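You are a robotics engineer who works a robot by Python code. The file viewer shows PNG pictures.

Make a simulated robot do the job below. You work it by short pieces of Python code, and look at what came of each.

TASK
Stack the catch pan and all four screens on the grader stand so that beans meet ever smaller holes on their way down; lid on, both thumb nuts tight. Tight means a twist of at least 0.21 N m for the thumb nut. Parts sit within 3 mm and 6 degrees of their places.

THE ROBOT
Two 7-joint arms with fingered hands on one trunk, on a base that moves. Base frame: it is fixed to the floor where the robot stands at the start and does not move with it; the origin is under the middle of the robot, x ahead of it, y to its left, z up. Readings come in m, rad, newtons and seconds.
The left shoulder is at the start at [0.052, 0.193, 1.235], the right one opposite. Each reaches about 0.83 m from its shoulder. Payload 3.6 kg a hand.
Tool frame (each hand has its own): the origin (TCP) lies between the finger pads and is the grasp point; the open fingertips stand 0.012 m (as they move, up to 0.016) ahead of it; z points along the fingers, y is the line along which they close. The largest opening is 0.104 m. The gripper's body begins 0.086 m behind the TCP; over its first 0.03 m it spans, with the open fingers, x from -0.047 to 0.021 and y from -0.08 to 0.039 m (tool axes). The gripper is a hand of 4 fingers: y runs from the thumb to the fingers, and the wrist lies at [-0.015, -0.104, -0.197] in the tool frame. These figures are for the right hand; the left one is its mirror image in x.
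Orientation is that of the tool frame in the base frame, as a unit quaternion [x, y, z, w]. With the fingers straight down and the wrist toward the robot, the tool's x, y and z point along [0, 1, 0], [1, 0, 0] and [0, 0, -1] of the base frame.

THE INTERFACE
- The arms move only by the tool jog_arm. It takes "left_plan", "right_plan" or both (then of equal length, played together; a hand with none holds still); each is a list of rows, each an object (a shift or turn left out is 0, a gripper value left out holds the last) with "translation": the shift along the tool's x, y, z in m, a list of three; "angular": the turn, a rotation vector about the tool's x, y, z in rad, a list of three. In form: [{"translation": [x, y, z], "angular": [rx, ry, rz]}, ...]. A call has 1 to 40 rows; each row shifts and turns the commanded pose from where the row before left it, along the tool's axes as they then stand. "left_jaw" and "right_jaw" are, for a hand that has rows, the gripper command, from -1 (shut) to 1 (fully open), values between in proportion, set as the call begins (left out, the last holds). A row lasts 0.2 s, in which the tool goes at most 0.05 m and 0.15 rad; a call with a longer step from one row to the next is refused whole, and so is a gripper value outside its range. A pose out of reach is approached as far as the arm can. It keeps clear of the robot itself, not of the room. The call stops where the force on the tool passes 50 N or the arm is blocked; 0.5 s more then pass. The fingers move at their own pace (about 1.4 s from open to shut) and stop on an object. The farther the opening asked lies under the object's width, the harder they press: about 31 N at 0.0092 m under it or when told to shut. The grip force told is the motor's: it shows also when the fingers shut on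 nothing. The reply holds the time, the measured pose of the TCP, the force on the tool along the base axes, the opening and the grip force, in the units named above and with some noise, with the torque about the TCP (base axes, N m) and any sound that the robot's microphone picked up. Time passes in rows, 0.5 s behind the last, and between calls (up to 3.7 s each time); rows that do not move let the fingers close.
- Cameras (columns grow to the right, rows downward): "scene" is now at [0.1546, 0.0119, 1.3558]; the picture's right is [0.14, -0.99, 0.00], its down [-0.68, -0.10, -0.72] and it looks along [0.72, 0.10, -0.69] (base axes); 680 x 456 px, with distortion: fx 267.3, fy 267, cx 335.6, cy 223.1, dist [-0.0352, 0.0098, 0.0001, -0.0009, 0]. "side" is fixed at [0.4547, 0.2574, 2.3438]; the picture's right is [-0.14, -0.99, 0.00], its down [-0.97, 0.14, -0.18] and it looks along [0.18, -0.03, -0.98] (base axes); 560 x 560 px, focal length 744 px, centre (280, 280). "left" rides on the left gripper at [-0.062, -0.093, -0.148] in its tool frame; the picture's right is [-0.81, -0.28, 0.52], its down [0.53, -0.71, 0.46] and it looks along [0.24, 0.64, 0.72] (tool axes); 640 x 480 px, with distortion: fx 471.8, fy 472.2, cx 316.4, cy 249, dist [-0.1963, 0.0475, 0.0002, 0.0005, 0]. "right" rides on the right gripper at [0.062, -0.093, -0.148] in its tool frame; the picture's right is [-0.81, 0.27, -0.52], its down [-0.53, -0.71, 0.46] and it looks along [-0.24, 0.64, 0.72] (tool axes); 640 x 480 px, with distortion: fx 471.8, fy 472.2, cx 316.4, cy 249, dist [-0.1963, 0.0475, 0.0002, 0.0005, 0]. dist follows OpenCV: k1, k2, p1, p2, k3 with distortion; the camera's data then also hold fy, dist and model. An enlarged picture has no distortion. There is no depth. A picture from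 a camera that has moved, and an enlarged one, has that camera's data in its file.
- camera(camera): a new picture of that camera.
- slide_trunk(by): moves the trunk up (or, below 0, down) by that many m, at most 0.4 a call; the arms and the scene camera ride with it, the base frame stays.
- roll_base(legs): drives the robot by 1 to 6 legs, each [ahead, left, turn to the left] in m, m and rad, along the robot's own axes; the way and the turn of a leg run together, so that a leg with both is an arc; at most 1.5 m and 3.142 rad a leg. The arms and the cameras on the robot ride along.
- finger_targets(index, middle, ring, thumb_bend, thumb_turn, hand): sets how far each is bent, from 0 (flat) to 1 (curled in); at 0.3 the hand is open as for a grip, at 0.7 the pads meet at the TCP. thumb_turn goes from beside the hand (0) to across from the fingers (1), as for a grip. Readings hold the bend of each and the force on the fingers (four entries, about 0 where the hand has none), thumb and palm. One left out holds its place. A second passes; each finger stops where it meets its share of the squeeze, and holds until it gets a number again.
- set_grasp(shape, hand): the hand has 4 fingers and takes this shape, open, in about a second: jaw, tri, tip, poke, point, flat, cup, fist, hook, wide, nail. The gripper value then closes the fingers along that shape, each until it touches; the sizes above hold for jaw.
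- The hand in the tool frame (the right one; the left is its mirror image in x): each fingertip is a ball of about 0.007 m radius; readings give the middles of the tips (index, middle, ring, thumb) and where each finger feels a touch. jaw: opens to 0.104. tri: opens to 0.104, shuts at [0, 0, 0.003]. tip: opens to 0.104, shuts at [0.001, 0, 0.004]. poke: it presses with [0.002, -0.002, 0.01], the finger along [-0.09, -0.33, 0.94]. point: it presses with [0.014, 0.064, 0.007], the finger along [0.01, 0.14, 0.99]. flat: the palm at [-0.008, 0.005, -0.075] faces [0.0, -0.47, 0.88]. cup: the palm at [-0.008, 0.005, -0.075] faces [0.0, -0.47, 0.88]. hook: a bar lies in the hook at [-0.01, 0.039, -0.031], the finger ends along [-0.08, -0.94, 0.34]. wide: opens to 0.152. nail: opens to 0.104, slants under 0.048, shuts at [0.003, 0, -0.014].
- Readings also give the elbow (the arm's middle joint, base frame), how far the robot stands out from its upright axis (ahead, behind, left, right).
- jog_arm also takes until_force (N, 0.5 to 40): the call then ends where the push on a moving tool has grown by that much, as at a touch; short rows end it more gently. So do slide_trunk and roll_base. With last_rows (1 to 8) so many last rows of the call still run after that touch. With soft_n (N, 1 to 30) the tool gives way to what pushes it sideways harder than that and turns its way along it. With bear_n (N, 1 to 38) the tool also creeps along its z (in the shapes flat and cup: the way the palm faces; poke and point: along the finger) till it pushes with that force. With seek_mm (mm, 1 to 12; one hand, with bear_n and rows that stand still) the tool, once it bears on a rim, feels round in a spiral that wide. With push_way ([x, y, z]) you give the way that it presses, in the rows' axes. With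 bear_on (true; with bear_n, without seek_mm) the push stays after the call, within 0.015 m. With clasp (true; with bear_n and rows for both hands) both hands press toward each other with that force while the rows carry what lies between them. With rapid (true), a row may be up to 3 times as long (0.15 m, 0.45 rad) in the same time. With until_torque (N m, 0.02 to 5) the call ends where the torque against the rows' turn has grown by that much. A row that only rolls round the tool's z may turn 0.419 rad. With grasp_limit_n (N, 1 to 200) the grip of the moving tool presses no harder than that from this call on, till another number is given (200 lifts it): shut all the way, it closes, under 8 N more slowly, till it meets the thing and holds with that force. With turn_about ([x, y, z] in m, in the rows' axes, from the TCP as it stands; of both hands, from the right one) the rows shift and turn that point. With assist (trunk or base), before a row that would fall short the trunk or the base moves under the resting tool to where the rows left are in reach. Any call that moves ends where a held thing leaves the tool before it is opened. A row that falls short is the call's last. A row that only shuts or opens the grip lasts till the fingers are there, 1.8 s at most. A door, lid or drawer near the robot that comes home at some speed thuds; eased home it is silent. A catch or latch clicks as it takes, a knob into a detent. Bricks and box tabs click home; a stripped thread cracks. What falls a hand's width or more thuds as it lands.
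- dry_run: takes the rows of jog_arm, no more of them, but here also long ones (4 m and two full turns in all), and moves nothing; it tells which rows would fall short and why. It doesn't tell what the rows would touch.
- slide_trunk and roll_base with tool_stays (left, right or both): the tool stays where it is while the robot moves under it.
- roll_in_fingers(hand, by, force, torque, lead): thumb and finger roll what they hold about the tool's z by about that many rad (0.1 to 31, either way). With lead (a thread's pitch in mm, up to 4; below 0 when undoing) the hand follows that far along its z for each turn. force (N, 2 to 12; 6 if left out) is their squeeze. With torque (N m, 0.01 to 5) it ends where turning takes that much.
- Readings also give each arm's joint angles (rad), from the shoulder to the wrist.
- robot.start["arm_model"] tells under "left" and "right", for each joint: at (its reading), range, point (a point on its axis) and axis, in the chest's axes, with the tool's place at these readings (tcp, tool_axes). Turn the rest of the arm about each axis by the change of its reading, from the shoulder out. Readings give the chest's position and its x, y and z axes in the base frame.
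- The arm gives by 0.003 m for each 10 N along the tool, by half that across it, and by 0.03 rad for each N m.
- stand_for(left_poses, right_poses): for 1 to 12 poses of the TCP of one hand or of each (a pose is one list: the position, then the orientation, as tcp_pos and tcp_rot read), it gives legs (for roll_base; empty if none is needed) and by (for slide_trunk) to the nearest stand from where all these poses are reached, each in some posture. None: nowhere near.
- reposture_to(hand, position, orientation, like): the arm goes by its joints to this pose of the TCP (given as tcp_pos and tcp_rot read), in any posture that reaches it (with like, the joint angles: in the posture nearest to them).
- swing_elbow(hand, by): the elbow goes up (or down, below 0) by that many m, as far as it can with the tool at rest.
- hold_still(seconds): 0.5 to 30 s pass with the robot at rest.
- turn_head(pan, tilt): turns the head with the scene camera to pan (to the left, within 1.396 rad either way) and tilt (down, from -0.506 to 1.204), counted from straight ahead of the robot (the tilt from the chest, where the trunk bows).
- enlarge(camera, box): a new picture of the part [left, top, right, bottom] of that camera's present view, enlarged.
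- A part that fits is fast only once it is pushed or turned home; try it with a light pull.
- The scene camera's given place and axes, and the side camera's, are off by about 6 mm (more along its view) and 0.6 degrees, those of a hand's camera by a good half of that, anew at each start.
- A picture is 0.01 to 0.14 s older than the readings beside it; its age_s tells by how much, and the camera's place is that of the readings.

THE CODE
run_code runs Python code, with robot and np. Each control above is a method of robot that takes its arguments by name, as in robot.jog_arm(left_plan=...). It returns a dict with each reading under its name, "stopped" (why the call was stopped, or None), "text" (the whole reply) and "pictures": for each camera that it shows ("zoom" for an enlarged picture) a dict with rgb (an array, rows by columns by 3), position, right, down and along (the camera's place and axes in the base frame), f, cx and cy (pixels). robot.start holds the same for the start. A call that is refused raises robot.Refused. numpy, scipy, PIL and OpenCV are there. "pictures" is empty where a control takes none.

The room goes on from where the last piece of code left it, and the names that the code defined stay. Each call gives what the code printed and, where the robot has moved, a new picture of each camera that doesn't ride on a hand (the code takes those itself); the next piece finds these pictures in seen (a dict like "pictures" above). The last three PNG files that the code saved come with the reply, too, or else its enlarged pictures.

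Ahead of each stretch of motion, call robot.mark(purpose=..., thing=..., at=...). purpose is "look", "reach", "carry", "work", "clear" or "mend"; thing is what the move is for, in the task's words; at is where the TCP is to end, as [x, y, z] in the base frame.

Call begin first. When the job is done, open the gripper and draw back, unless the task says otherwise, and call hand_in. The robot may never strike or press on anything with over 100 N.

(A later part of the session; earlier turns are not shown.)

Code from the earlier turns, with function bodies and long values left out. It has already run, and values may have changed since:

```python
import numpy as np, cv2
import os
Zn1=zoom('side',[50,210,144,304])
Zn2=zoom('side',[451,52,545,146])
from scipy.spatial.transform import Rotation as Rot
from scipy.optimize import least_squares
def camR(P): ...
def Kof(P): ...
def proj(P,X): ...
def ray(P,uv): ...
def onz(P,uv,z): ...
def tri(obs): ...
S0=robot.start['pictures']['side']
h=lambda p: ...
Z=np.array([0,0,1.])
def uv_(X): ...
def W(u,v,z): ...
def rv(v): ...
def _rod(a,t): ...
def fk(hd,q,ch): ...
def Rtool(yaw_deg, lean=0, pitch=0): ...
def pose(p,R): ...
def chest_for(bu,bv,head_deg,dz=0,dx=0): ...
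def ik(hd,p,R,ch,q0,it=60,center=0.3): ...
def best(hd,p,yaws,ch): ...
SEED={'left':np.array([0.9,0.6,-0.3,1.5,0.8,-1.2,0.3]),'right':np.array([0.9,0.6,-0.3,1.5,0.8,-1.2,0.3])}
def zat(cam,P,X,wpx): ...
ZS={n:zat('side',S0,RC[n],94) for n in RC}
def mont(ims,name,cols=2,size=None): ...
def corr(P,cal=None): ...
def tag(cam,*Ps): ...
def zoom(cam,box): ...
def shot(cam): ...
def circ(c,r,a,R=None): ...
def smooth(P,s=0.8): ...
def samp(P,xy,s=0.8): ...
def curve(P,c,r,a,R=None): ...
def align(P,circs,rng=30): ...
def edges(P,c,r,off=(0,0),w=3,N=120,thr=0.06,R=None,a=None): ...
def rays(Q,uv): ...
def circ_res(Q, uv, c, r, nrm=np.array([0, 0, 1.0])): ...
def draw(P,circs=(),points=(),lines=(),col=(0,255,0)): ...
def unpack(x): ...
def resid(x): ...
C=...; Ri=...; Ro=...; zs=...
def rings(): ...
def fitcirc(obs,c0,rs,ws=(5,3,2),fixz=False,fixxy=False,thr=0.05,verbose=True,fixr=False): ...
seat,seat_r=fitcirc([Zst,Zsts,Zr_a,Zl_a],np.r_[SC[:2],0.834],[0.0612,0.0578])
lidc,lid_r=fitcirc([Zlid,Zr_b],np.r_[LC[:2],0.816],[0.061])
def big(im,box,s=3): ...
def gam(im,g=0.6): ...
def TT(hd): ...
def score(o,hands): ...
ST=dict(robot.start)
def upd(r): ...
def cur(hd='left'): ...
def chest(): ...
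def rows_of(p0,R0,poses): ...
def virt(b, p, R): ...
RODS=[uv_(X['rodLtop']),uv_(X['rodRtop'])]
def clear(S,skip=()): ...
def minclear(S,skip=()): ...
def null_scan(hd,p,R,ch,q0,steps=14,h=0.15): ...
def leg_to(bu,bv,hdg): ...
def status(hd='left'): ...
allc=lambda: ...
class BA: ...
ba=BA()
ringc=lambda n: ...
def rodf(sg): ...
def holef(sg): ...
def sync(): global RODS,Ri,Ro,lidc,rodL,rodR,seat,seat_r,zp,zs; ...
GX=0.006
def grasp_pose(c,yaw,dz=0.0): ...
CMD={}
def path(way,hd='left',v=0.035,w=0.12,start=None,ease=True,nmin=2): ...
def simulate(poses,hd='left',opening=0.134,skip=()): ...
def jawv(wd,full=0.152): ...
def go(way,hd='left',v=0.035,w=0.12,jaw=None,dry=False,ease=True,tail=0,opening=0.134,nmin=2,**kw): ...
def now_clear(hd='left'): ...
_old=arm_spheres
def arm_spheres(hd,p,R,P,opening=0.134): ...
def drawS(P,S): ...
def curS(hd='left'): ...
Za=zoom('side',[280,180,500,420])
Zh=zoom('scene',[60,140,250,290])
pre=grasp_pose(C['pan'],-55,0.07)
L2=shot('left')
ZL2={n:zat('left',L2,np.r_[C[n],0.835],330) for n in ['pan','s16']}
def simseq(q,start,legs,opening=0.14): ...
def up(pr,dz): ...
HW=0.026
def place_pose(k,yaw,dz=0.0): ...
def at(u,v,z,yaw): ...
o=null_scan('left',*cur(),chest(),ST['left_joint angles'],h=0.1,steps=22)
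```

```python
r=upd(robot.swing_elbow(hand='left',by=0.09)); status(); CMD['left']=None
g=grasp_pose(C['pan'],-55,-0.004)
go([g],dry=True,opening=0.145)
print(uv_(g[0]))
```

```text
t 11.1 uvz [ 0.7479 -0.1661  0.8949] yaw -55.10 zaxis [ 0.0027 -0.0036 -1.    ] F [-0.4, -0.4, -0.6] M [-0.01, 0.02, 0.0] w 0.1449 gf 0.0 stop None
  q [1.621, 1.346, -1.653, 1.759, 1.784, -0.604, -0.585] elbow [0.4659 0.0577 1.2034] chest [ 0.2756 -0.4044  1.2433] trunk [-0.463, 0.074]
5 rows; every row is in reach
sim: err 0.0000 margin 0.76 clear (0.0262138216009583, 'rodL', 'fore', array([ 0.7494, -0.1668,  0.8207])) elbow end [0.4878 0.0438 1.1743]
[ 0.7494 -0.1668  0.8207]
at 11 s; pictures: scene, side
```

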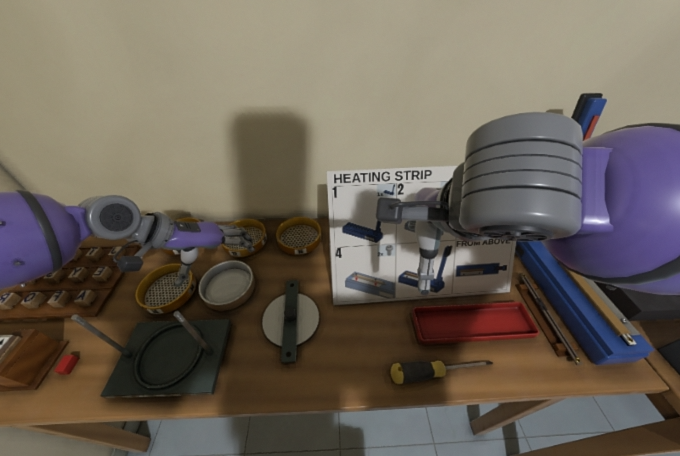

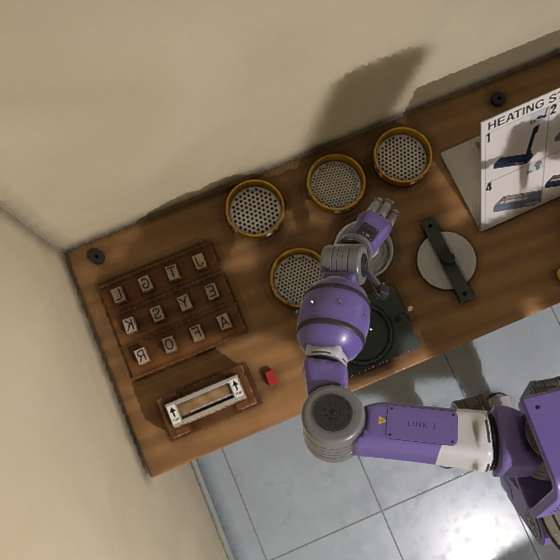

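```python
def fing(hd='left'):
    print({k:ST[k] for k in ST if k.startswith(hd) and any(s in k for s in('finger','bend','touch'))})
def grip(jaw,hd='left',n=1,**kw):
    r=upd(robot.jog_arm(**{hd+'_plan':[dict(translation=[0,0,0])]*n,hd+'_jaw':jaw},**kw)); status(hd); fing(hd)
    for ln in r['text'].split('\n'):
        if not ln.startswith(('left_','right_','time_s','trunk','robot x','stands','chest','head')): print('  >',ln)
    return r
go([g],v=0.018); fing()
if np.linalg.norm(ST['left_contact_force'])<3:
    r=grip(-1,grasp_limit_n=15); print(r['text'])
L3=shot('left'); Zc=zat('scene',shot('scene'),np.r_[C['pan'],0.84],130)
mont([draw(L3,allc()),draw(Zc,allc())],'m1.png')
```

```text
rows 7 miss(uvz mm) [ 3.8 -1.5  3.7] rot mrad [ -7.8 -13.6  -0.9]
t 13.0 uvz [ 0.7532 -0.1683  0.8244] yaw -55.05 zaxis [ 0.0136 -0.0078 -0.9999] F [-1.4, 0.9, 6.6] M [-0.32, -0.39, 0.05] w 0.1449 gf 0.0 stop None
  q [1.452, 1.239, -1.651, 1.613, 1.855, -0.452, -0.733] elbow [0.4849 0.0479 1.1747] chest [ 0.2751 -0.4044  1.2433] trunk [-0.463, 0.074]
  > left joints allow a turn about the tool's z of: [2.618, 0.0]
{'left_bend': [0.17, 0.17, 0.16, 0.0, 1.0], 'left_finger forces': [4.1, 2.7, 0.0, 0.0, 0.1, 0.0], 'left_fingertips': [[-0.0061, 0.0795, -0.0108], [0.0103, 0.0809, -0.0108], [0.0274, 0.0803, -0.0128], [-0.0005, -0.0787, -0.0114]], 'left_touch': [[-0.0054, 0.0799, -0.0064], [0.0101, 0.0781, -0.0059], None, None]}
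at 13 s; pictures: scene, side, m1.png
```

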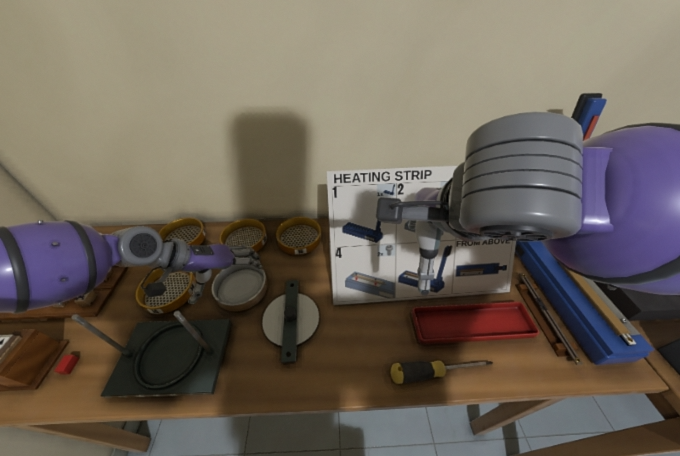

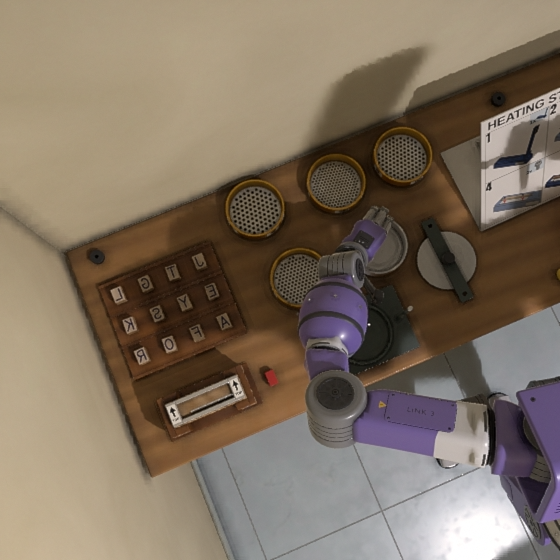

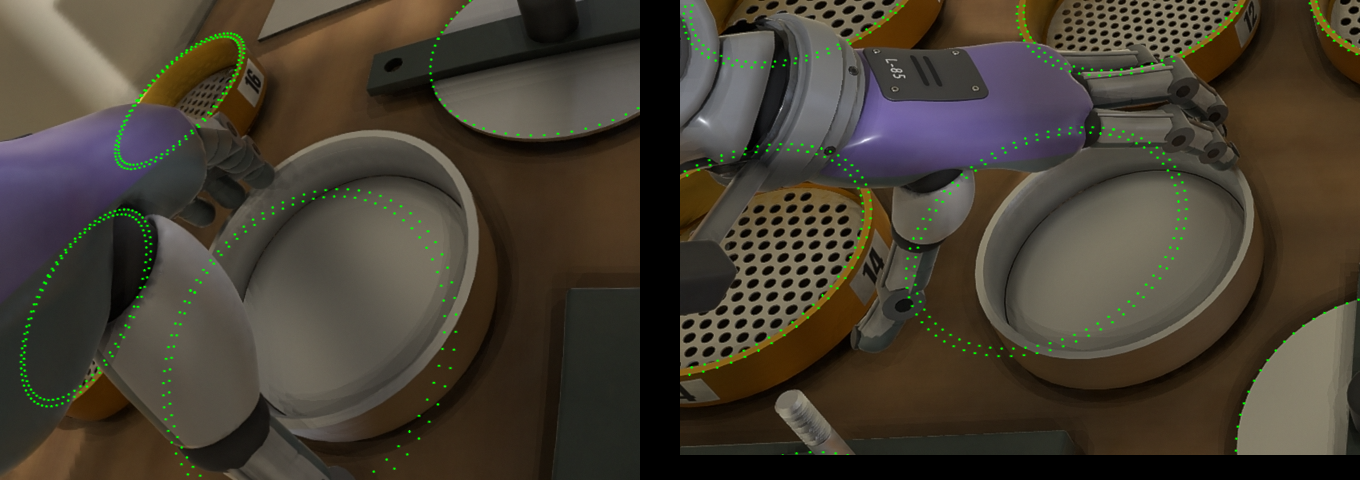

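```python
def fitring(obs,c0,R0=np.eye(3),rs=None,ws=(10,6,4,2,2),thr=0.06,tiltsd=0.1,zsd=1.0,verbose=True):
    rs=rs or [Ro,Ri]; x=np.r_[c0,Rot.from_matrix(R0).as_rotvec()[:2]]; xi=x.copy()
    for w in ws:
        E=[(corr(P),r,edges(P,x[:3],r,w=w,thr=thr,R=rv([x[3],x[4],0]),N=180)) for P in obs for r in rs]
        sc=max(0.0003,w*0.00012)
        def f(x):
            n=rv([x[3],x[4],0])[:,2]
            r=np.concatenate([circ_res(Q,e,x[:3],r,n) for Q,r,e in E if len(e)])/sc
            return np.r_[0.4*np.sign(r)*np.sqrt(np.log1p(r*r)),(x[3:]-xi[3:])/tiltsd,(x[2]-xi[2])/zsd]
        s=least_squares(f,x,x_scale=[0.001]*3+[0.01]*2); x=s.x
    R=rv([x[3],x[4],0])
    if verbose: print('ring',uv_(x[:3]),'normal',uv_(R[:,2]),'n',[len(e) for _,_,e in E],'cost %.3f'%(s.cost/0.16/sum(len(e) for _,_,e in E)))
    return x[:3],R
def ellipse_fit(obs,c0):
    def f(x):
        n=rv([x[3],x[4],0])[:,2]
        return np.concatenate([circ_res(corr(P),np.array(e,float),x[:3],Ro,n) for P,e in obs])*1000
    s=least_squares(f,np.r_[c0,0,0],x_scale=0.01); print(uv_(s.x[:3]),s.x[3:],s.fun.round(1)); return s.x[:3],rv([s.x[3],s.x[4],0])
c,Rr=ellipse_fit([(L3,[(375,130),(478,240),(440,155),(455,315),(400,380),(300,418),(215,245),(290,152)]),(Zc,[(296,275),(400,357),(573,200),(540,290),(350,180),(330,337),(480,335)])],np.r_[C['pan'],zs])
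Zs=zat('side',S0,np.r_[C['pan'],0.84],110)
c,Rr=fitring([L3,Zc],c,Rr,ws=(4,3,2))
p,R=cur(); print('in tool',R.T@(c-p)); print('moved',uv_(c-np.r_[C['pan'],zs]))
tips=[p+R@np.array(t) for t in ST['left_fingertips']]
mont([draw(P,[(c,Ro,Rr),(c,Ri,Rr)],tips) for P in (L3,Zc,Zs)],'m1.png')
print(sorted(os.listdir('.'))[-30:])
```

```text
[ 0.7527 -0.1949  0.8356] [-0.0212  0.0216] [-1.1  1.4 -1.   0.6 -0.3 -1.9 -0.7  1.2  0.6  0.1 -0.2 -0.5 -0.4 -0.3 -0.6]
ring [ 0.7519 -0.1944  0.8367] normal [ 0.0062 -0.0105  0.9999] n [72, 95, 152, 141] cost 0.222
in tool [-0.016   0.0208 -0.0121]
moved [-0.0024 -0.0311 -0.001 ]
['.link', '.mark', '.new', '.shown', 'card.png', 'left0.png', 'm1.png', 'm2.png', 'm3.png', 'now.json', 'pics', 'printed.txt', 'right0.png', 'scene2.png', 'side2.png']
at 13 s; pictures: m1.png
```

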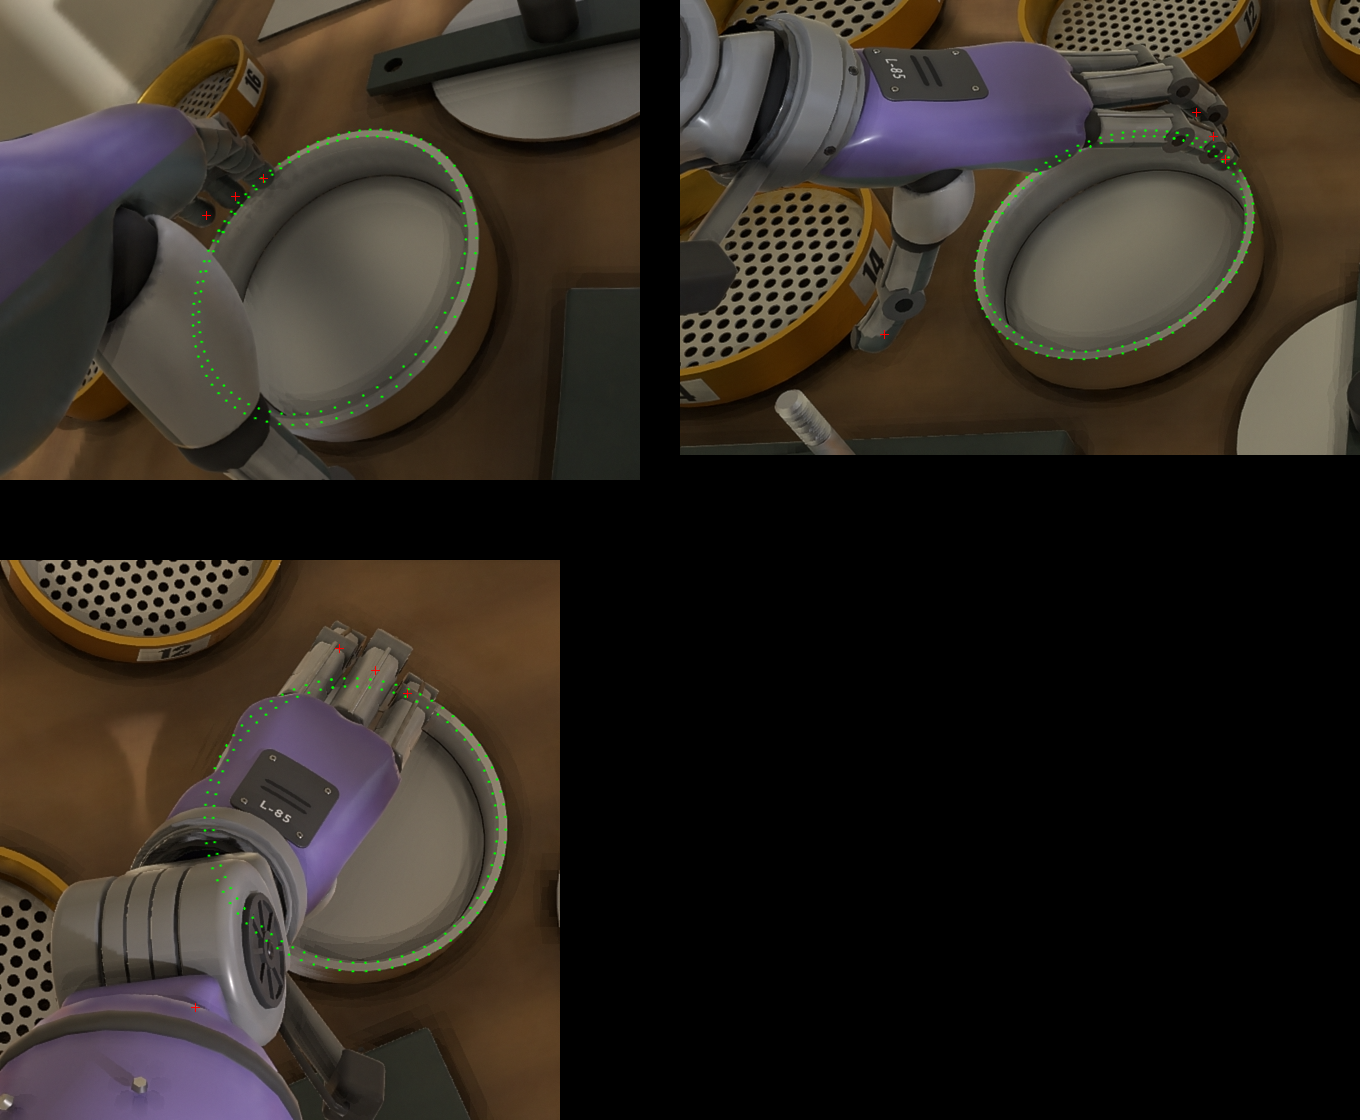

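```python
p,R=cur(); touchz=[(p+R@np.array(t))[2] for t in ST['left_touch'][:2]]; print(touchz)
panc=c.copy(); C['pan']=c[:2].copy()
g=grasp_pose(C['pan'],-58,-0.006)
robot.mark(purpose='mend',thing='catch pan',at=[float(x) for x in g[0]])
way=[(p+[0,0,0.02],Rtool(-55)),up(g,0.028)]
go(way,v=0.012,dry=True,opening=0.145)
go(way,v=0.012); now_clear(); fing()
L4=shot('left'); Zc=zat('scene',shot('scene'),np.r_[C['pan'],0.84],130)
c,Rr=fitring([L4,Zc],np.r_[C['pan'],zs],ws=(5,3,2))
mont([draw(P,[(c,Ro,Rr),(c,Ri,Rr)]+allc()) for P in (L4,Zc)],'m1.png')
```

```text
[np.float64(0.8318929196851592), np.float64(0.8314707427868999)]
7 rows; every row is in reach
sim: err 0.0000 margin 0.81 clear (0.026347559501451224, 'rodR', 'cam', array([ 0.7468, -0.1976,  0.8467])) elbow end [0.4922 0.0419 1.1796]
rows 7 miss(uvz mm) [1.  0.6 0. ] rot mrad [4.  0.6 0.5]
t 15.0 uvz [ 0.7478 -0.197   0.8467] yaw -57.97 zaxis [-0.0006  0.004  -1.    ] F [-0.2, 0.6, -0.2] M [0.01, -0.03, 0.0] w 0.1452 gf 0.1 stop None
  q [1.511, 1.225, -1.646, 1.696, 1.717, -0.525, -0.576] elbow [0.4908 0.0389 1.1793] chest [ 0.2755 -0.4044  1.2432] trunk [-0.463, 0.074]
  > left joints allow a turn about the tool's z of: [2.618, 0.0]
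{'rodL': (0.047, 'fore'), 'rodR': (0.027, 'cam'), 'wall': (0.176, 'fingers'), 'wallL': (0.33, 'upper'), 'card': (0.137, 'fingers')}
{'left_bend': [0.18, 0.19, 0.16, 0.0, 1.0], 'left_finger forces': [0.0, 0.0, 0.1, 0.0, 0.0, 0.0], 'left_fingertips': [[-0.0055, 0.0771, -0.0107], [0.0101, 0.0785, -0.0096], [0.0274, 0.0803, -0.0128], [-0.0005, -0.0787, -0.0114]], 'left_touch': [[-0.0054, 0.0799, -0.0064], [0.0101, 0.0781, -0.0059], None, None]}
ring [ 0.7517 -0.1946  0.8364] normal [-0.0018 -0.0024  1.    ] n [97, 70, 179, 163] cost 0.160
at 15 s; pictures: scene, side, m1.png
```

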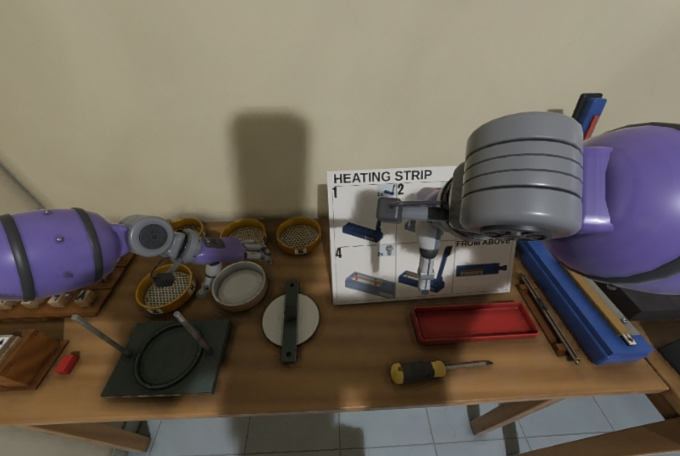

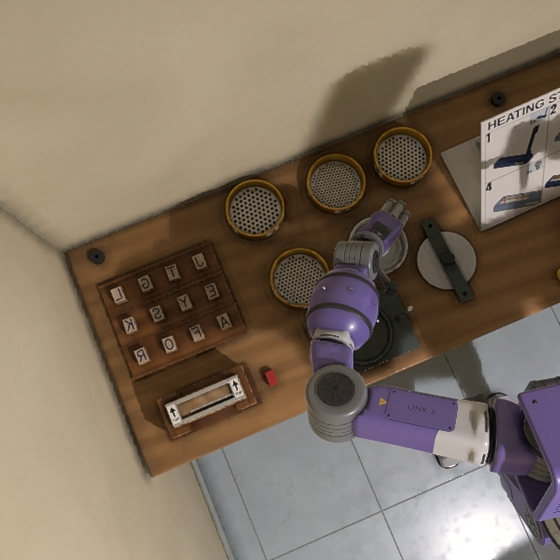

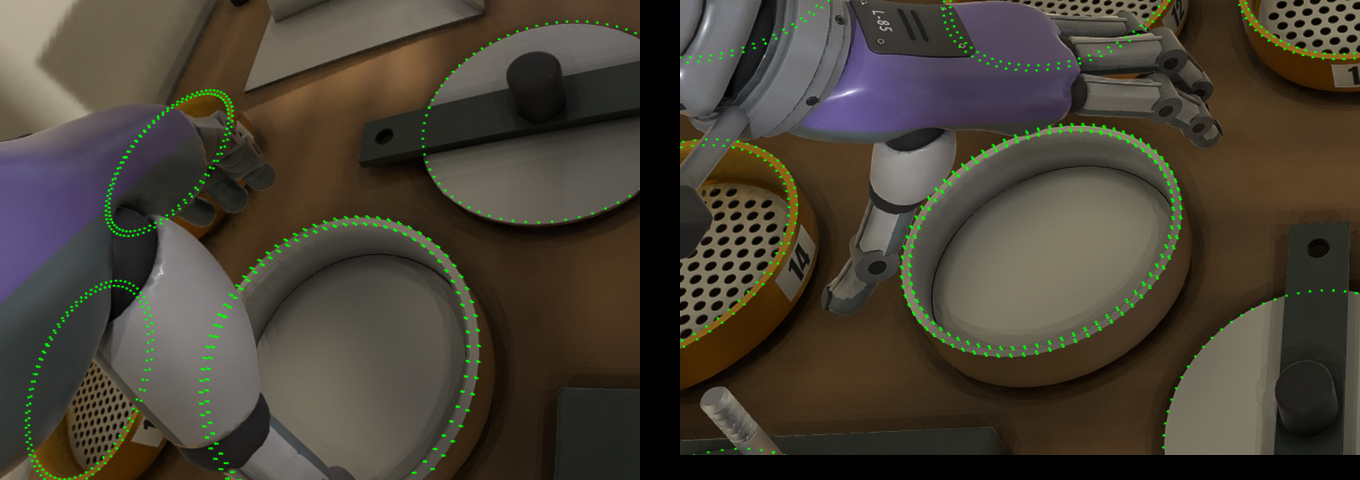

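```python
def upd(r):
    if 'time_s' in r:
        for k in [k for k in ST if k.endswith('_touch')]: del ST[k]
    for k,v in r.items():
        if k not in('pictures','text'): ST[k]=v
    return r
C['pan']=c[:2].copy(); g=grasp_pose(C['pan'],-58,-0.006)
robot.mark(purpose='reach',thing='catch pan',at=[float(x) for x in g[0]])
r=go([g],v=0.005,ease=False,until_force=4); fing()
if not r['stopped']:
    r=grip(-1,grasp_limit_n=15)
L5=shot('left'); Zc=zat('scene',shot('scene'),np.r_[C['pan'],0.84],130)
c,Rr=fitring([L5,Zc],np.r_[C['pan'],zs],ws=(8,5,3,2))
p,R=cur(); print('in tool',R.T@(c-p))
mont([draw(P,[(c,Ro,Rr),(c,Ri,Rr)],[p+R@np.array(t) for t in ST['left_fingertips']]) for P in (L5,Zc)],'m1.png')
```

```text
rows 6 miss(uvz mm) [1.9 0.7 0.8] rot mrad [4.  0.6 0.5]
t 16.5 uvz [ 0.7485 -0.197   0.8195] yaw -57.97 zaxis [-0.0006  0.004  -1.    ] F [0.9, -0.8, -0.1] M [-0.02, 0.01, 0.03] w 0.1452 gf 0.0 stop None
  q [1.499, 1.187, -1.702, 1.642, 1.761, -0.459, -0.635] elbow [0.5029 0.0331 1.1675] chest [ 0.2752 -0.4047  1.2413] trunk [-0.463, 0.074]
  > left joints allow a turn about the tool's z of: [2.618, 0.0]
{'left_bend': [0.18, 0.19, 0.16, 0.0, 1.0], 'left_finger forces': [0.0, 0.1, 0.0, 0.1, 0.0, 0.0], 'left_fingertips': [[-0.0055, 0.0771, -0.0107], [0.0101, 0.0785, -0.0096], [0.0274, 0.0803, -0.0128], [-0.0005, -0.0787, -0.0114]]}
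t 18.4 uvz [ 0.7476 -0.1965  0.8194] yaw -57.97 zaxis [-0.0006  0.004  -1.    ] F [-0.9, 0.3, 2.8] M [-0.01, 0.03, -0.07] w 0.1178 gf 15.0 stop None
  q [1.501, 1.189, -1.7, 1.642, 1.761, -0.463, -0.635] elbow [0.4977 0.0361 1.1684] chest [ 0.275  -0.4048  1.2414] trunk [-0.463, 0.074]
{'left_bend': [0.27, 0.27, 0.29, 0.05, 0.97], 'left_finger forces': [11.6, 5.2, 3.2, 0.0, 20.8, 0.0], 'left_fingertips': [[-0.0059, 0.0661, -0.0009], [0.0117, 0.0649, 0.001], [0.0279, 0.0613, -0.0009], [-0.0008, -0.0677, -0.0027]], 'left_touch': [[-0.0057, 0.0588, -0.0121], [0.011, 0.0593, 0.0009], [0.0272, 0.0562, -0.0023], [0.0001, -0.0624, -0.011]]}
  > left joints allow a turn about the tool's z of: [2.618, 0.0]
ring [ 0.7504 -0.1937  0.8369] normal [-0.0095 -0.0172  0.9998] n [91, 106, 96, 69] cost 0.231
in tool [ 0.0039 -0.001  -0.0175]
at 18 s; pictures: scene, side, m1.png
```

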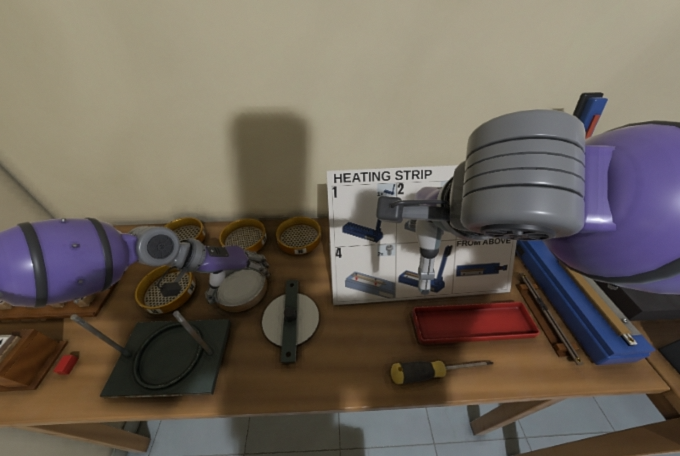

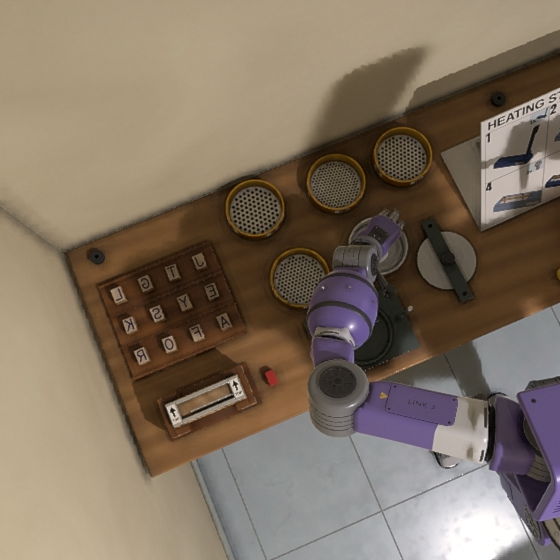

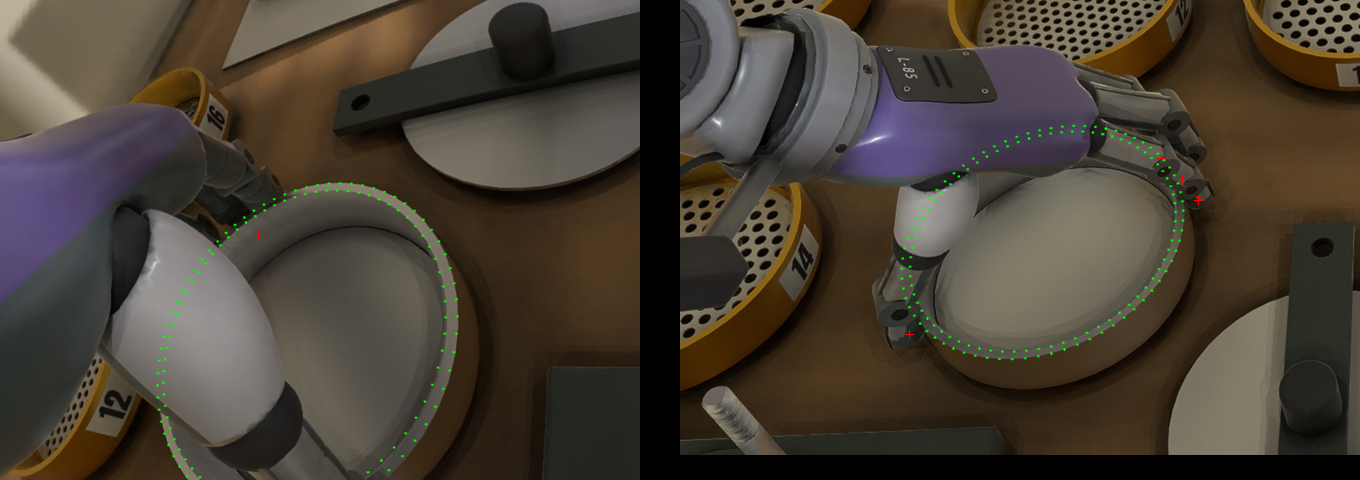

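```python
def held_pose(cw,ct,yaw,nt=None):
    R=Rtool(yaw)
    if nt is not None:
        n=R@nt; ax=np.cross(n,Z); R=rv(ax)@R
    return np.array(cw)-R@ct,R
ct=R.T@(c-p); p0,R0=cur()
tgt=np.r_[seat[:2],seat[2]+HW]
hov=held_pose(tgt+[0,0,0.016],ct,-15)
way=[(p0+[0,0,0.035],Rtool(-58)),held_pose(W(.735,-.135,.887),ct,-40),held_pose(W(.69,-.093,.887),ct,-20),held_pose(W(.63,uv_(seat)[1],.884),ct,-15),hov]
def ringclear(way,ct):
    poses,_=path(way); m=1
    for p,R in poses:
        c=uv_(p+R@ct)
        for rd in RODS: m=min(m,np.hypot(*(c[:2]-rd[:2]))-Ro-0.004)
    print('ring-rod clearance %.4f'%m)
ringclear(way,ct); go(way,v=0.022,w=0.1,dry=True,opening=0.12)
```

```text
ring-rod clearance 0.0145
15 rows; every row is in reach
sim: err 0.0000 margin 0.21 clear (0.013832458211167496, 'rodL', 'cuff', array([ 0.6605, -0.095 ,  0.8686])) elbow end [0.3347 0.095  1.2411]
at 18 s; pictures: scene, side
```

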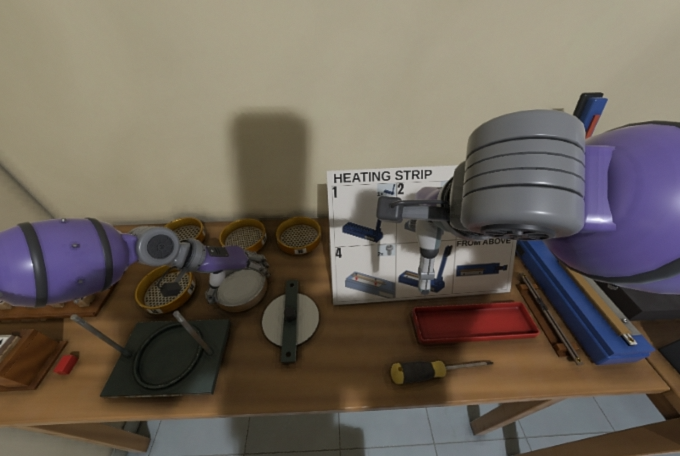

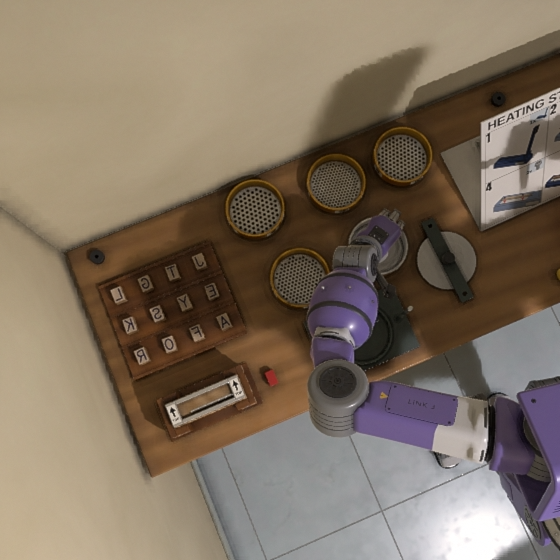

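```python
vs=uv_(seat)[1]
way=[(p0+[0,0,0.035],Rtool(-58)),held_pose(W(.74,-.14,.895),ct,-38),held_pose(W(.69,vs-0.003,.90),ct,-16),held_pose(W(.63,vs,.893),ct,-15),hov]
ringclear(way,ct); simulate(path(way,v=0.02,w=0.1)[0],opening=0.12)
robot.mark(purpose='carry',thing='catch pan',at=[float(x) for x in hov[0]-[0,0,0.016]])
go(way,v=0.02,w=0.1); now_clear(); fing()
def look_held(ct,ws=(8,5,3,2),extra=(),wz=150):
    p,R=cur(); L=shot('left'); Cs=shot('scene'); Zc=zat('scene',Cs,p+R@ct-[0,0,0.015],wz)
    c,Rr=fitring([L,Zc],p+R@ct,ws=ws); print('in tool',R.T@(c-p),'n tool',R.T@Rr[:,2],' off seat mm',(uv_(c-seat)*1000).round(1))
    mont([draw(P,[(c,Ro,Rr),(c,Ri,Rr)]+list(extra),[rodL,rodR]) for P in (L,Zc)],'m1.png')
    return c,Rr,L,Zc
c,Rr,L6,Zc6=look_held(ct,extra=[(seat,Ro),(seat,Ri)])
```

```text
ring-rod clearance 0.0145
sim: err 0.0000 margin 0.21 clear (0.01835245837692191, 'rodL', 'cuff', array([ 0.6292, -0.0943,  0.8753])) elbow end [0.3333 0.095  1.2399]
rows 17 miss(uvz mm) [2.6 1.7 1. ] rot mrad [1.5 5.5 0. ]
t 22.4 uvz [ 0.5976 -0.0926  0.8571] yaw -15.00 zaxis [-0.0055  0.0015 -1.    ] F [-0.3, 1.3, -0.8] M [0.0, -0.01, 0.0] w 0.1168 gf 14.6 stop None
  q [1.532, 1.794, -1.984, 2.297, 0.251, -0.492, 1.192] elbow [0.3362 0.0945 1.2414] chest [ 0.275  -0.4047  1.2418] trunk [-0.463, 0.074]
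  > left joints allow a turn about the tool's z of: [0.175, -1.92]
{'rodL': (0.028, 'cuff'), 'rodR': (0.048, 'palm'), 'wall': (0.32, 'fingers'), 'wallL': (0.276, 'upper'), 'card': (0.287, 'fingers')}
{'left_bend': [0.27, 0.27, 0.29, 0.07, 0.97], 'left_finger forces': [12.2, 5.9, 4.6, 0.0, 22.6, 0.1], 'left_fingertips': [[-0.0064, 0.0646, -0.0018], [0.0117, 0.0649, 0.001], [0.0267, 0.0604, 0.0004], [-0.0008, -0.0677, -0.0027]], 'left_touch': [[-0.0069, 0.0592, -0.0108], [0.0105, 0.0592, 0.0012], [0.0264, 0.0556, -0.0007], [-0.002, -0.0619, -0.0102]]}
ring [ 0.5958 -0.0902  0.8736] normal [-0.013   0.0033  0.9999] n [91, 87, 86, 86] cost 0.272
in tool [ 0.0019 -0.0024 -0.0165] n tool [-0.0002 -0.0191 -0.9998]  off seat mm [ 0.7  0.1 41.9]
at 22 s; pictures: scene, side, m1.png
```

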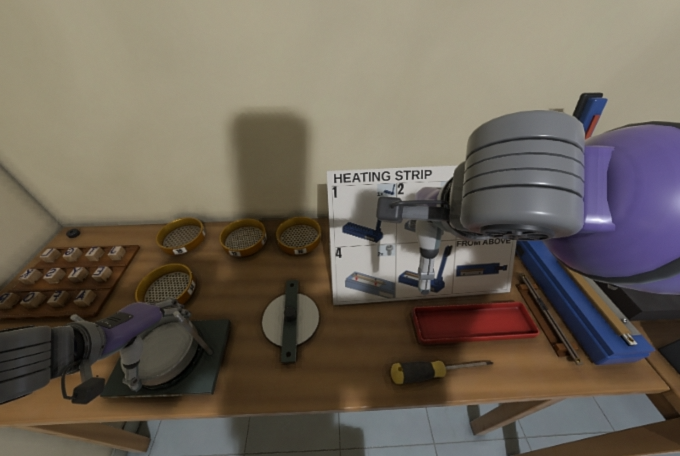

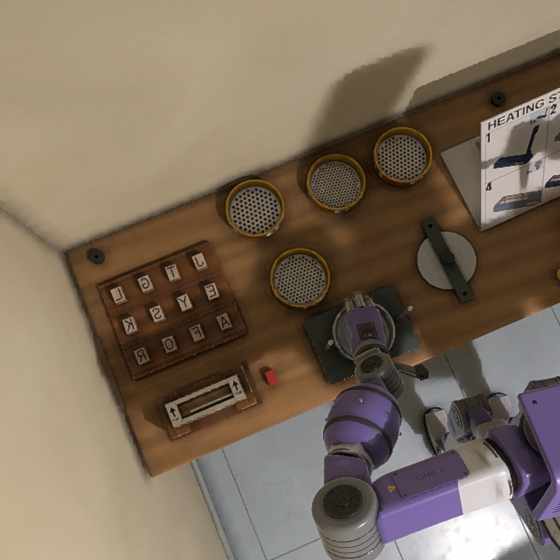

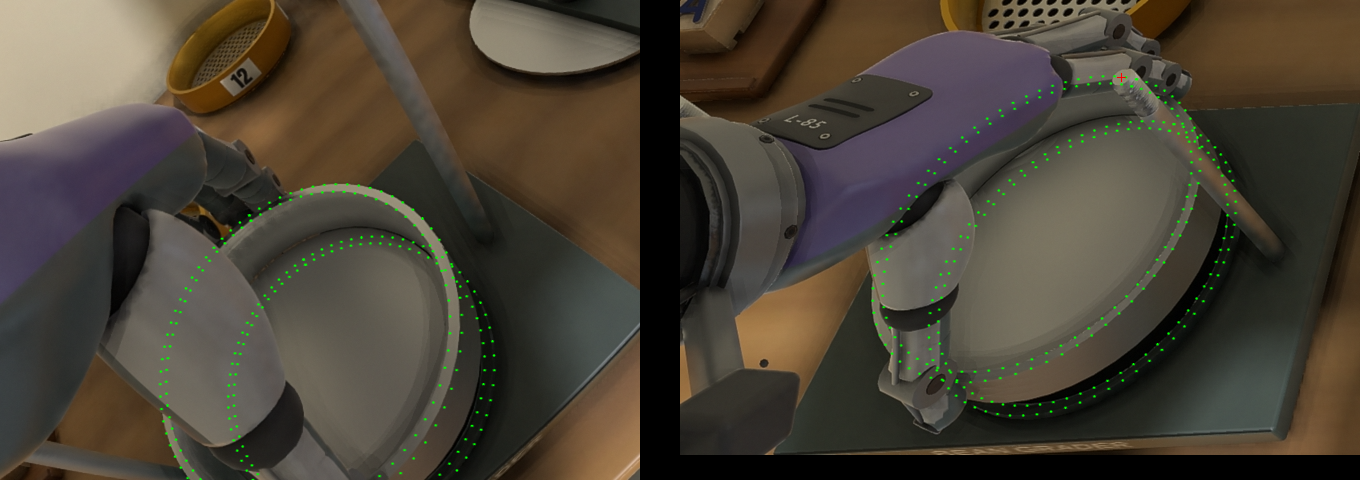

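```python
def rel(dw,rot=(0,0,0),hd='left'):
    p,R=CMD.get(hd) or cur(hd); return (p+np.array(dw),rv(np.array(rot,float))@R)
z0=cur()[0][2]
d=seat-c; 
way=[rel([d[0],d[1],-0.006]),rel([d[0],d[1],-0.021])]
r=go(way,v=0.003,ease=False,until_force=5); fing(); print('sank',z0-cur()[0][2])
ct=cur()[1].T@(c-np.array([*cur()[0][:2],z0]))
c,Rr,L7,Zc7=look_held(np.array([0.002,-0.002,-0.0165]),extra=[(seat,Ro)])
```

```text
rows 8 miss(uvz mm) [ 1.3 -0.2  5.1] rot mrad [1.5 5.5 0. ]
t 24.6 uvz [ 0.5956 -0.0947  0.8402] yaw -15.00 zaxis [-0.0055  0.0015 -1.    ] F [0.2, 0.9, 0.1] M [0.04, -0.03, 0.06] w 0.1167 gf 15.3 stop stopped in row 8 (left hand): the force on the tool changed by as much as was asked; the commanded pose now lies on the row's line, as far along as the tool got
  q [1.552, 1.754, -2.053, 2.264, 0.141, -0.487, 1.292] elbow [0.3474 0.096  1.237 ] chest [ 0.275  -0.4048  1.2418] trunk [-0.462, 0.074]
  > left joints allow a turn about the tool's z of: [0.349, -1.92]
  > stopped in row 8 (left hand): the force on the tool changed by as much as was asked; the commanded pose now lies on the row's line, as far along as the tool got
{'left_bend': [0.27, 0.27, 0.3, 0.07, 0.97], 'left_finger forces': [12.7, 5.7, 5.3, 0.0, 23.5, 0.0], 'left_fingertips': [[-0.0064, 0.0646, -0.0018], [0.0117, 0.0649, 0.001], [0.0281, 0.0597, 0.0], [-0.0008, -0.0677, -0.0027]], 'left_touch': [[-0.0066, 0.0587, -0.0107], [0.0111, 0.06, 0.0003], [0.026, 0.0555, 0.0001], [-0.0021, -0.0621, -0.0089]]}
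sank 0.016900000000000026
ring [ 0.5942 -0.0913  0.8581] normal [-0.0057  0.009   0.9999] n [101, 92, 102, 97] cost 0.244
in tool [ 0.0029 -0.0023 -0.0179] n tool [ 0.0073 -0.0135 -0.9999]  off seat mm [-0.9 -1.  26.5]
at 25 s; pictures: scene, side, m1.png
```

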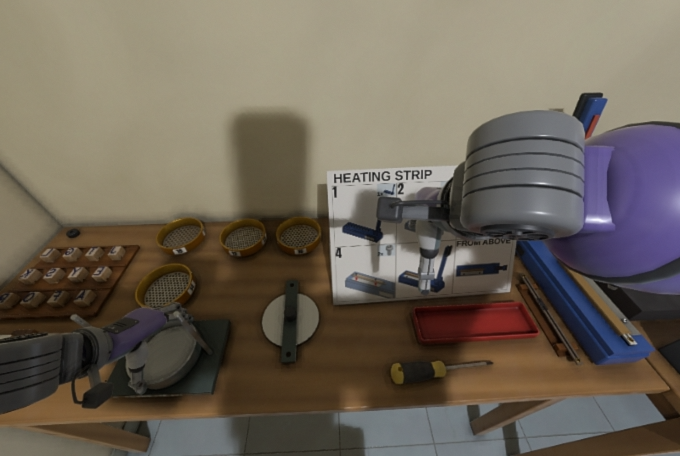

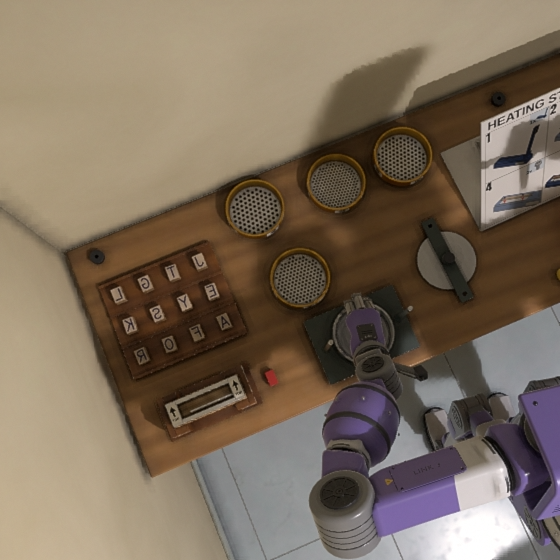

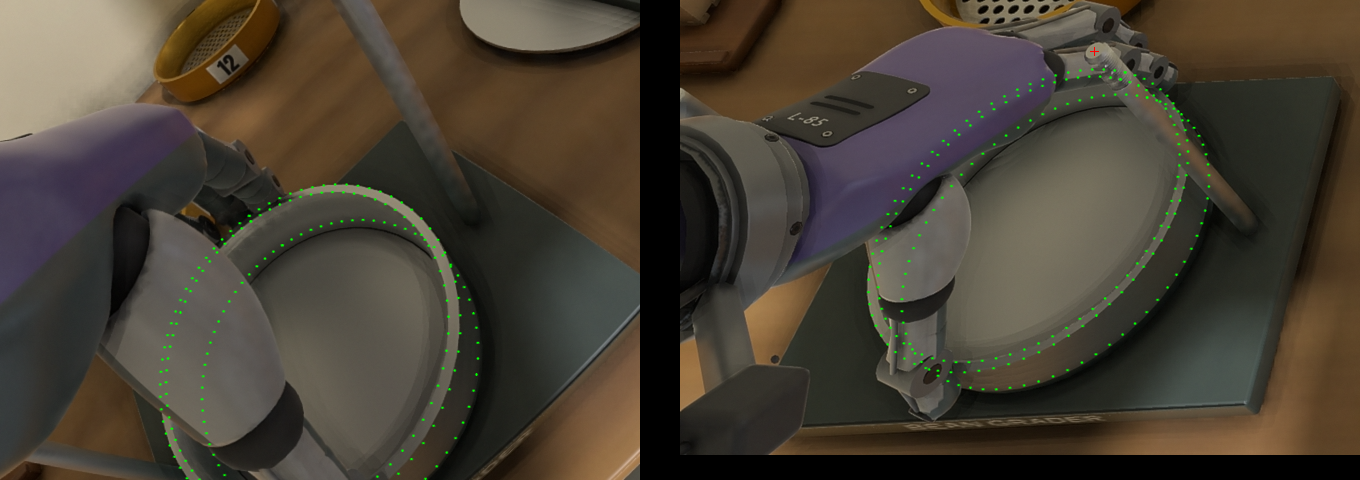

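```python
print('wall',[uv_(onz(corr(P),uv,0.806))[0] for P,uv in((Zn1,(559,53)),(Zn2,(559,43)),(ZS['s18'],(0,198)))])
GX=0.004
robot.mark(purpose='clear',thing='catch pan',at=[float(x) for x in cur()[0]+[0,0,0.04]])
r=grip(jawv(0.139))
g=grasp_pose(C['s12'],38,-0.005)
p0,R0=cur(); CMD['left']=None
way=[(p0+[0,0,0.04],Rtool(-15)),at(.66,vs-0.003,.895,-12),at(.76,-.115,.895,10),up(at(.885,-.165,g[0][2],35),0.055),up(g,0.028)]
go(way,dry=True,opening=0.139)
simulate(path(way+[g])[0],opening=0.139)
```

```text
wall [np.float64(1.0011304529920395), np.float64(0.999169059604868), np.float64(1.0018928543058079)]
t 26.6 uvz [ 0.5941 -0.0944  0.8412] yaw -15.00 zaxis [-0.0055  0.0015 -1.    ] F [1.1, -0.2, 0.7] M [0.03, -0.02, -0.01] w 0.1397 gf 0.1 stop None
  q [1.55, 1.752, -2.054, 2.265, 0.136, -0.49, 1.295] elbow [0.3474 0.096  1.237 ] chest [ 0.2749 -0.4047  1.2418] trunk [-0.462, 0.074]
{'left_bend': [0.2, 0.2, 0.18, 0.0, 1.0], 'left_finger forces': [0.1, 0.0, 0.1, 0.0, 0.0, 0.0], 'left_fingertips': [[-0.0061, 0.0761, -0.0091], [0.0112, 0.0773, -0.0078], [0.0283, 0.077, -0.0113], [-0.0003, -0.0777, -0.0093]]}
  > left joints allow a turn about the tool's z of: [0.349, -1.92]
14 rows; every row is in reach
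sim: err 0.0000 margin 0.16 clear (0.015095936818036455, 'wall', 'fingers', array([ 0.9124, -0.1726,  0.8477])) elbow end [ 0.5914 -0.0787  1.1433]
sim: err 0.0000 margin 0.16 clear (0.015095936818036455, 'wall', 'fingers', array([ 0.9124, -0.1726,  0.8319])) elbow end [ 0.5917 -0.0891  1.1299]
at 27 s; pictures: scene, side
```

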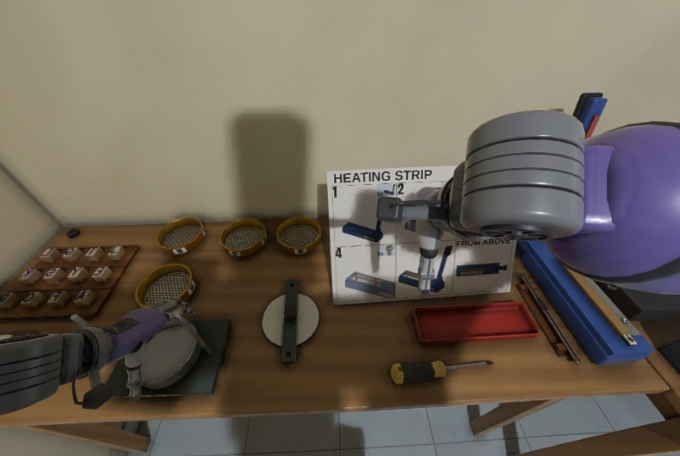

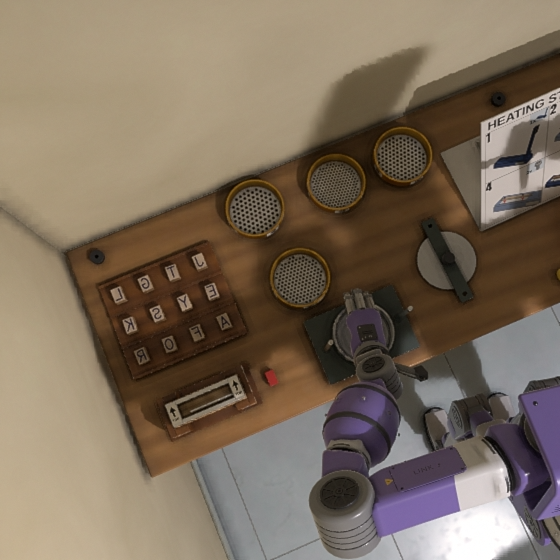

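```python
robot.mark(purpose='reach',thing='screen 12',at=[float(x) for x in g[0]])
go(way,v=0.03,w=0.11); now_clear()
def look_at(c0,wz=130,ws=(6,4,2),extra=()):
    L=shot('left'); Cs=shot('scene'); Zc=zat('scene',Cs,np.array(c0)-[0,0,0.01],wz)
    c,Rr=fitring([L,Zc],c0,ws=ws,tiltsd=0.003); p,R=cur(); print('in tool',R.T@(c-p),'shift mm',(uv_(c-c0)*1000).round(1))
    return c,L,Zc,[draw(P,[(c,Ro),(c,Ri)]+list(extra)) for P in (L,Zc)],Cs
c,L8,Zc8,ims,Cs=look_at(np.r_[C['s12'],zs])
Zst8=zat('scene',Cs,seat+[0,0,0.02],150); Zss8=zat('side',S0,seat+[0,0,0.02],110)
c1,R1=fitring([Zst8,Zss8],seat+[0,0,HW],ws=(5,3,2)); print((uv_(c1-seat)*1000).round(1))
mont(ims+[draw(P,[(c1,Ro,R1),(seat,Ro)],[rodL,rodR]) for P in (Zst8,Zss8)],'m1.png')
```

```text
rows 15 miss(uvz mm) [0.7 0.3 2.9] rot mrad [ 0.  -7.2  1. ]
t 30.1 uvz [ 0.9131 -0.1723  0.8506] yaw 38.06 zaxis [ 0.0072  0.     -1.    ] F [0.4, 0.0, -0.4] M [0.02, 0.01, 0.01] w 0.1397 gf 0.0 stop None
  q [1.581, 0.717, -1.573, 1.197, 0.702, -1.175, 1.6] elbow [ 0.5947 -0.0767  1.1409] chest [ 0.2749 -0.4047  1.2417] trunk [-0.462, 0.074]
  > left joints allow a turn about the tool's z of: [0.873, -0.873]
{'rodL': (0.116, 'upper'), 'rodR': (0.095, 'fore'), 'wall': (0.014, 'fingers'), 'wallL': (0.449, 'upper'), 'card': (0.111, 'cam')}
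ring [ 0.9097 -0.1699  0.8381] normal [0.0006 0.0002 1.    ] n [56, 62, 160, 130] cost 0.285
in tool [ 0.0041 -0.0013  0.0125] shift mm [-0.3 -0.5  0.4]
ring [ 0.5943 -0.0905  0.8572] normal [-0.0013 -0.0012  1.    ] n [168, 146, 104, 99] cost 0.122
[-0.8 -0.2 25.5]
at 30 s; pictures: scene, side, m1.png
```

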